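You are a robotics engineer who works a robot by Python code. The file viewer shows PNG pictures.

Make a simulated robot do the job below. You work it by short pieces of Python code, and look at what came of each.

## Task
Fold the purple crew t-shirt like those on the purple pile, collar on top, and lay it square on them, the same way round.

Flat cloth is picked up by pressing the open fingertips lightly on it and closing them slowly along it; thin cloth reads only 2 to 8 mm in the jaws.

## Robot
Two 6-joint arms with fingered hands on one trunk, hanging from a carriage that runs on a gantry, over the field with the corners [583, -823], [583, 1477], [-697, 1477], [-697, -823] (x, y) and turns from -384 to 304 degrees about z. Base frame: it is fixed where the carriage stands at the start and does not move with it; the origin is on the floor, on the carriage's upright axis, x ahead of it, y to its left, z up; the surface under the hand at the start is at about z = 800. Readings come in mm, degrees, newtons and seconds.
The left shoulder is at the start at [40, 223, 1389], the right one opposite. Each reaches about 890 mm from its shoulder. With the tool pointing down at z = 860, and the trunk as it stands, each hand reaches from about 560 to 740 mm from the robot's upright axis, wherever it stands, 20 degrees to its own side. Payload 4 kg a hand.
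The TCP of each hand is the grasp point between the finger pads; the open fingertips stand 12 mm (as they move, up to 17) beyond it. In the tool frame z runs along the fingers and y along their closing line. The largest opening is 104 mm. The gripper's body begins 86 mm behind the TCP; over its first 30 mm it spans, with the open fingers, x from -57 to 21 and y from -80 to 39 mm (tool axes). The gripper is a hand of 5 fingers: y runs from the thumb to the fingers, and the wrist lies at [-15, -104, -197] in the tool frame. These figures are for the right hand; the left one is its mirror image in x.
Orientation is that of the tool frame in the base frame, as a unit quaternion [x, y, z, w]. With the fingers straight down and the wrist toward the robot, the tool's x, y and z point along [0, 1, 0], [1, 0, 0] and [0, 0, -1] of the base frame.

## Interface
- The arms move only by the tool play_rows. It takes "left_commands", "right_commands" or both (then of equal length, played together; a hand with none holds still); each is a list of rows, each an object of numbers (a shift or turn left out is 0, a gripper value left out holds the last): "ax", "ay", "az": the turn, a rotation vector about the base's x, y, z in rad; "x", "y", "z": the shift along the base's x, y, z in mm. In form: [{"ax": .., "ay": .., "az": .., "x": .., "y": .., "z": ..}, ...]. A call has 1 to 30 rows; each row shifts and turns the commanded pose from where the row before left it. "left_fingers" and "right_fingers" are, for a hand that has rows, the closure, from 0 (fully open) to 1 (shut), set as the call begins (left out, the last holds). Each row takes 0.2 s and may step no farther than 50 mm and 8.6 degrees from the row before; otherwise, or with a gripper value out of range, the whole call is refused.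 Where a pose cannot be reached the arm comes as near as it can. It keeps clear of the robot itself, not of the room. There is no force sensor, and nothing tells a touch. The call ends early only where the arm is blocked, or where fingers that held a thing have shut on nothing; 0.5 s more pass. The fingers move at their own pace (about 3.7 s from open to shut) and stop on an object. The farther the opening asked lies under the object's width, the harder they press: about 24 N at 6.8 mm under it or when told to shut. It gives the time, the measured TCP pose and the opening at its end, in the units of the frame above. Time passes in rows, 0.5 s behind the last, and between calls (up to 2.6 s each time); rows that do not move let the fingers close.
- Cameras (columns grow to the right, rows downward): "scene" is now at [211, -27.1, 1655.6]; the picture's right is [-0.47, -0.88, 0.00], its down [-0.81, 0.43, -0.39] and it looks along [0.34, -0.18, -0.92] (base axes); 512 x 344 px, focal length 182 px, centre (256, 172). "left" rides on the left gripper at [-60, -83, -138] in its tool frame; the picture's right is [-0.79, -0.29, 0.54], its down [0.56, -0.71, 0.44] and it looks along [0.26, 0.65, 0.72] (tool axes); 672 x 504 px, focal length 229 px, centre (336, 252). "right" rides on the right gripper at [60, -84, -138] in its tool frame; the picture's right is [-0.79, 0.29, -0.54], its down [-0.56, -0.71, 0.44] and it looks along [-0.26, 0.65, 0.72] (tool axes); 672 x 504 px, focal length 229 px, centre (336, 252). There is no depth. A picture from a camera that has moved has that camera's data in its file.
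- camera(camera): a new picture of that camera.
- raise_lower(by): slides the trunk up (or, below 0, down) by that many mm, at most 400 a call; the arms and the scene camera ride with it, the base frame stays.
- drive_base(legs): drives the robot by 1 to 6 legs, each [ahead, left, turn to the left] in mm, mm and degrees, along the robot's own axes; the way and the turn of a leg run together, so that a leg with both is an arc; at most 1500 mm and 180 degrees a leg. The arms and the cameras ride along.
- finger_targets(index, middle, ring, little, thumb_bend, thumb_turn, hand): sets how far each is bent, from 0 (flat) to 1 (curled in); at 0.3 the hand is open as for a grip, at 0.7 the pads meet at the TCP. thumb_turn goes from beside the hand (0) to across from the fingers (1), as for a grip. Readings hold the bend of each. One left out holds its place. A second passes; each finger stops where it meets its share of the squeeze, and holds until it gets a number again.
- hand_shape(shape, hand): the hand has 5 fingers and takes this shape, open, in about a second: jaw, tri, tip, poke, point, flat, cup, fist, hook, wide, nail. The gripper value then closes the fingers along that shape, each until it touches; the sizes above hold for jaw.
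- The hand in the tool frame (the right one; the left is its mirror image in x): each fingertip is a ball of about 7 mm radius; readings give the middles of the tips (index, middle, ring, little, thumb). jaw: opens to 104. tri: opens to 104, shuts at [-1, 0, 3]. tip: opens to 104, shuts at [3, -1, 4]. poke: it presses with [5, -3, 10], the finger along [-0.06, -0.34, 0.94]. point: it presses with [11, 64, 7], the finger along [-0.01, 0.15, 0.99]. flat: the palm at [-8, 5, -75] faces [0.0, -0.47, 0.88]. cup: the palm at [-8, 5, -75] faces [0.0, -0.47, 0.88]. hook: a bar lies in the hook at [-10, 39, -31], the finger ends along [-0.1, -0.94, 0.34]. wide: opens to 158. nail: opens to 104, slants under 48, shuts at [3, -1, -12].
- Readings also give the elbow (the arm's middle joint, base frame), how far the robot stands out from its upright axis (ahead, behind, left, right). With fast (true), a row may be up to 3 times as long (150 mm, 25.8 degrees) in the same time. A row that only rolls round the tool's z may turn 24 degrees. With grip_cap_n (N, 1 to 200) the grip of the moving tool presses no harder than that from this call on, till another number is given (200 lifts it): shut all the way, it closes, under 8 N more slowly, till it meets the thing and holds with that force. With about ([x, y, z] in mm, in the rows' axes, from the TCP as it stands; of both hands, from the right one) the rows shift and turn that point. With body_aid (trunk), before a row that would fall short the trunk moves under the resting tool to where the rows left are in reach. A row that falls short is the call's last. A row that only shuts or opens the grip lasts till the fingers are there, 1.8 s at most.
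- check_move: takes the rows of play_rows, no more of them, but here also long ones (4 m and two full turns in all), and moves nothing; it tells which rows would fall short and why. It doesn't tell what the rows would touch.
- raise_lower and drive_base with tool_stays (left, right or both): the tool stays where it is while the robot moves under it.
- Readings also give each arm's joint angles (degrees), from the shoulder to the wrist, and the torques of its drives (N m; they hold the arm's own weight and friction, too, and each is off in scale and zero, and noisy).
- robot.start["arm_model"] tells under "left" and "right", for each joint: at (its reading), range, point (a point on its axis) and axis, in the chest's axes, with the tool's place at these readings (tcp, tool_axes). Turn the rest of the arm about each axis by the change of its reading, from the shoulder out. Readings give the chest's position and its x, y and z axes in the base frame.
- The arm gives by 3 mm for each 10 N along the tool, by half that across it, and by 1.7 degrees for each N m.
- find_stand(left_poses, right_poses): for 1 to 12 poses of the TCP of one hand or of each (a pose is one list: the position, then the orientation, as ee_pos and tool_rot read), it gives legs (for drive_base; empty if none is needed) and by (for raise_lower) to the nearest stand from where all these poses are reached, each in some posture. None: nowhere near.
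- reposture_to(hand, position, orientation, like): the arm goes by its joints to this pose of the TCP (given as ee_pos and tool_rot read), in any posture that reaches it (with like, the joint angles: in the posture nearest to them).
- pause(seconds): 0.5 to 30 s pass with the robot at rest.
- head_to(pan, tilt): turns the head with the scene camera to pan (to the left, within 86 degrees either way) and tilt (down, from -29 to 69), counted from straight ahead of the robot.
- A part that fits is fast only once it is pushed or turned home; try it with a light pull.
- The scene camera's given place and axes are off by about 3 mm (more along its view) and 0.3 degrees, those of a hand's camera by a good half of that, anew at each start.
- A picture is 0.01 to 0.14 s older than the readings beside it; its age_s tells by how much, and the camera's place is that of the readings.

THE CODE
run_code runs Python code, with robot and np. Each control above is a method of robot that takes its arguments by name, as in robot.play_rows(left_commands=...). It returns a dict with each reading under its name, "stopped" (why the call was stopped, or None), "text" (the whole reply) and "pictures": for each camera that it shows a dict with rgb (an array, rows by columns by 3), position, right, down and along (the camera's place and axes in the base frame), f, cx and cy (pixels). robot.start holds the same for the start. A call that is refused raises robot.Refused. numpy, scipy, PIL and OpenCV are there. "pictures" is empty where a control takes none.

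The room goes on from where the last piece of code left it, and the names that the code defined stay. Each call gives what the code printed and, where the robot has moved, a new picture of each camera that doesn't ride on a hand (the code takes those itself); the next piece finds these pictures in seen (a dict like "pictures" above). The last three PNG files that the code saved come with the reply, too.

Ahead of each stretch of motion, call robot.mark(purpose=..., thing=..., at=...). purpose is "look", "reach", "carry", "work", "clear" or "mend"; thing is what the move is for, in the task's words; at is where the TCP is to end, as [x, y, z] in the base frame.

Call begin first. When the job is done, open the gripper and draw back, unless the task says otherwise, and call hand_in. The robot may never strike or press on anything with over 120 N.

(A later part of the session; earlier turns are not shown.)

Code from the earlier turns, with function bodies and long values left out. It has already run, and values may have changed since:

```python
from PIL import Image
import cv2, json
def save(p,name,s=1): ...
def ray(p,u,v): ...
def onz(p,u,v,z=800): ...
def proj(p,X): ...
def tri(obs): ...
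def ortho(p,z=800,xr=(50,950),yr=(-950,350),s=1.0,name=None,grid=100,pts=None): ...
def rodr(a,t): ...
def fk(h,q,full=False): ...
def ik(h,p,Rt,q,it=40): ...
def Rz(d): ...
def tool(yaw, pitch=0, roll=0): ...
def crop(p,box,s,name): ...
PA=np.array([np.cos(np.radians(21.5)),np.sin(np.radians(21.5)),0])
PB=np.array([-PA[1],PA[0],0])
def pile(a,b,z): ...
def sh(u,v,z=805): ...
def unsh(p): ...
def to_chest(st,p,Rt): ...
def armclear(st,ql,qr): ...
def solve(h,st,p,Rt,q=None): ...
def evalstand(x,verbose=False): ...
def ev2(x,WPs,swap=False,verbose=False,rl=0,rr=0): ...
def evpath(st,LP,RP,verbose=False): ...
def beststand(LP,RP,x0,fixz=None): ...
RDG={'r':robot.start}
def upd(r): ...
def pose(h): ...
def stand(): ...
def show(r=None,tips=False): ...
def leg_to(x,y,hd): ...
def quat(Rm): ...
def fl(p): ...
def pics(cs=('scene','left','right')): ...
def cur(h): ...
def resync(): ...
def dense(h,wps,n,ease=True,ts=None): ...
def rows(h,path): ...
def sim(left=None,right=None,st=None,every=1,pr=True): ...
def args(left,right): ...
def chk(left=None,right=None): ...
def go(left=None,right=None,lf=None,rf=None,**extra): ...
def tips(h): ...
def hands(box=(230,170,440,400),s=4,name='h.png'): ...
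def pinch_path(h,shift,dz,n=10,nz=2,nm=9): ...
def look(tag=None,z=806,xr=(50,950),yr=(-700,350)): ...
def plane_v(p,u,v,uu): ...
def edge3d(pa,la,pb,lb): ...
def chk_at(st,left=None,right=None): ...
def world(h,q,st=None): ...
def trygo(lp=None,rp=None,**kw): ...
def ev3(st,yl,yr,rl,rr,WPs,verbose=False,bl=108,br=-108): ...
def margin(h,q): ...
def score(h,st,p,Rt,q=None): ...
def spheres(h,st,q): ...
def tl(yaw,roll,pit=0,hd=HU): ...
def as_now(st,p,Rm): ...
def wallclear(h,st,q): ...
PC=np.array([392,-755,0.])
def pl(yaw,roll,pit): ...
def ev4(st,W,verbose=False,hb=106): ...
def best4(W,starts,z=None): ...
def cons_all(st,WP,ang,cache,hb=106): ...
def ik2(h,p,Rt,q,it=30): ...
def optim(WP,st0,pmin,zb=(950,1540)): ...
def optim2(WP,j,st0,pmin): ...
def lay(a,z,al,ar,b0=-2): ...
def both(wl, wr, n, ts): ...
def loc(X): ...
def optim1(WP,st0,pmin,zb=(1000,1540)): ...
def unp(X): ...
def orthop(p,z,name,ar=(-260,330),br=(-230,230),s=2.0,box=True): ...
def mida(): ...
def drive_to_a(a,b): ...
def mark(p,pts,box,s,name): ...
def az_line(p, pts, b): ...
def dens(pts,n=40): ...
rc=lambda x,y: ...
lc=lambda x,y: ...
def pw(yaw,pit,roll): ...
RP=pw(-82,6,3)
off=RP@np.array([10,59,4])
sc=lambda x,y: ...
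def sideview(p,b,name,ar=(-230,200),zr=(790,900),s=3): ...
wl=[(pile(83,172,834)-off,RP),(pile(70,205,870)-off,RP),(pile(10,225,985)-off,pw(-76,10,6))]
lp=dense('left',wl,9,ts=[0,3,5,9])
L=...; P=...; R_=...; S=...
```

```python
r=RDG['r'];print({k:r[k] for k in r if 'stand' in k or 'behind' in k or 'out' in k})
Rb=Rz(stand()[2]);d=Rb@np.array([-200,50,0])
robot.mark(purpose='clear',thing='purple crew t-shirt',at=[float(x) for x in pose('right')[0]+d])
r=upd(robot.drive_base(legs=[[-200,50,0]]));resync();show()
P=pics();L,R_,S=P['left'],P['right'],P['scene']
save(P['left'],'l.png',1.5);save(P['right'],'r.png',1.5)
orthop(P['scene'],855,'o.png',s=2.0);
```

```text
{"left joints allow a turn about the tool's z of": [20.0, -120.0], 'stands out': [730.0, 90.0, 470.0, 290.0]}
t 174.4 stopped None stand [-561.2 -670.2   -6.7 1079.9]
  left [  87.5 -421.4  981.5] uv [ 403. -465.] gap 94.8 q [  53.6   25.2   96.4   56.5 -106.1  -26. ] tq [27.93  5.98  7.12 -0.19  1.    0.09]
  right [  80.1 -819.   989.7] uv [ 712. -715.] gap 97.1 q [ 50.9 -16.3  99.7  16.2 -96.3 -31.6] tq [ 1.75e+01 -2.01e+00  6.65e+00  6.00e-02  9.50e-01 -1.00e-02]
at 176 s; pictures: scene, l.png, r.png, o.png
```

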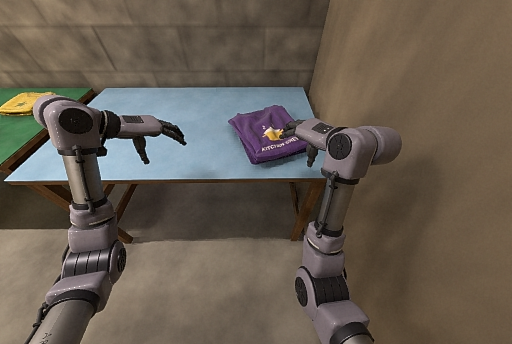

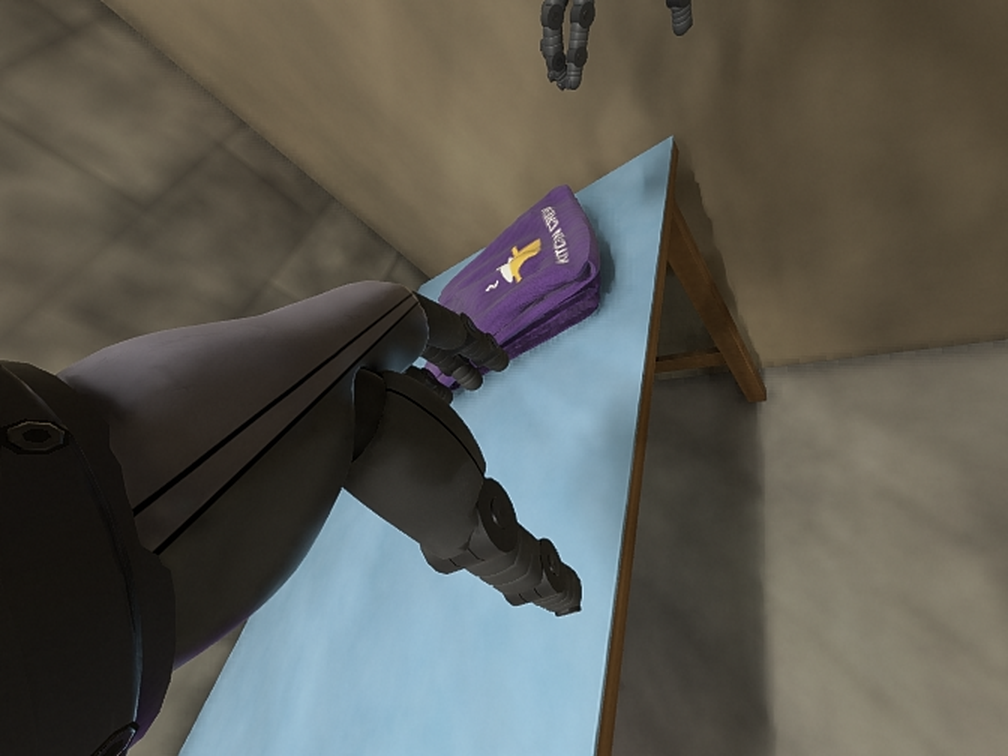

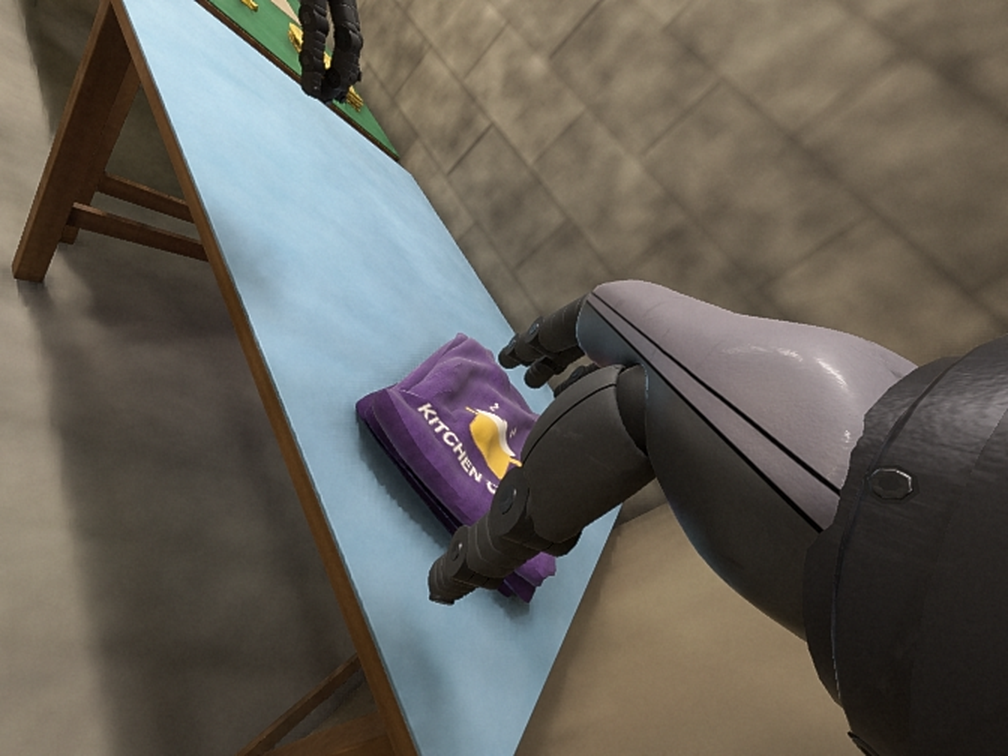

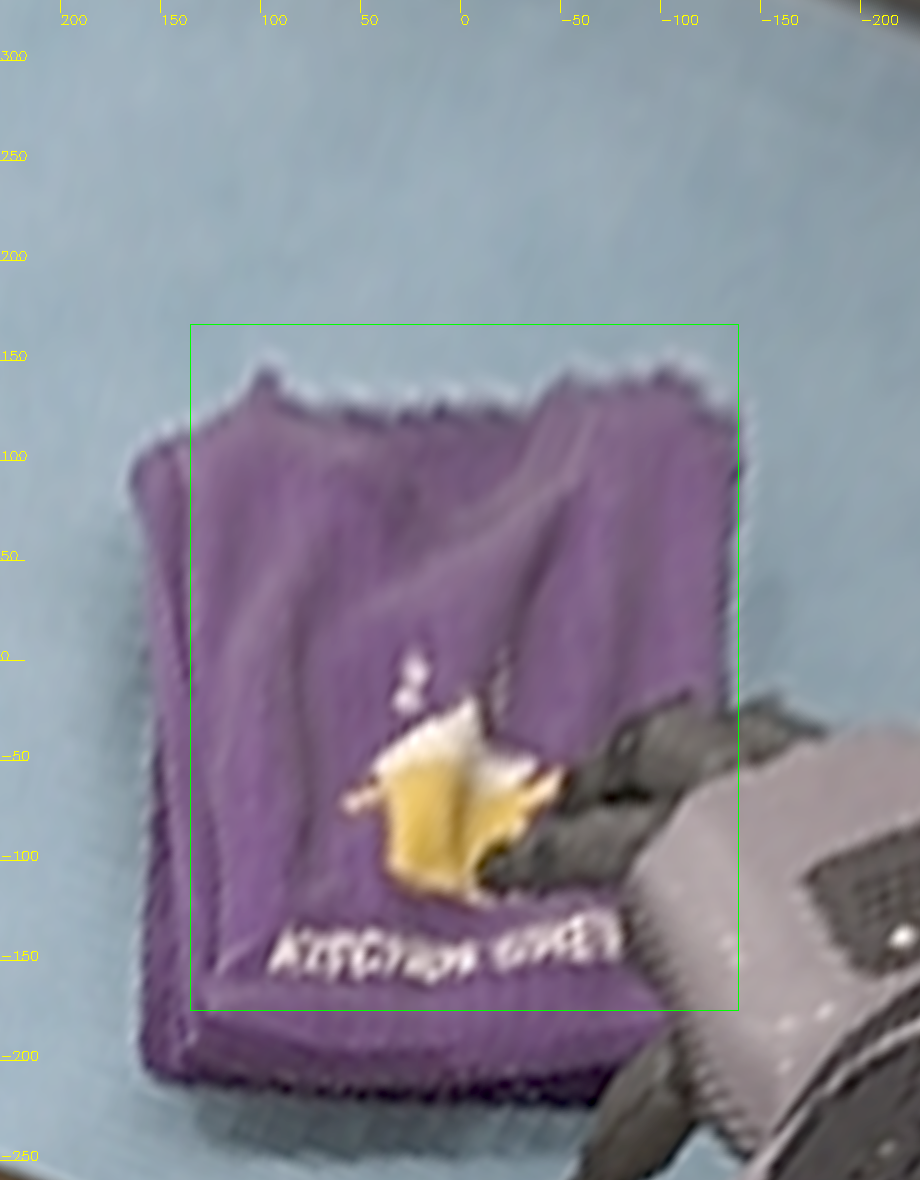

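Request:
hand_in()

```text
Handed in.
```

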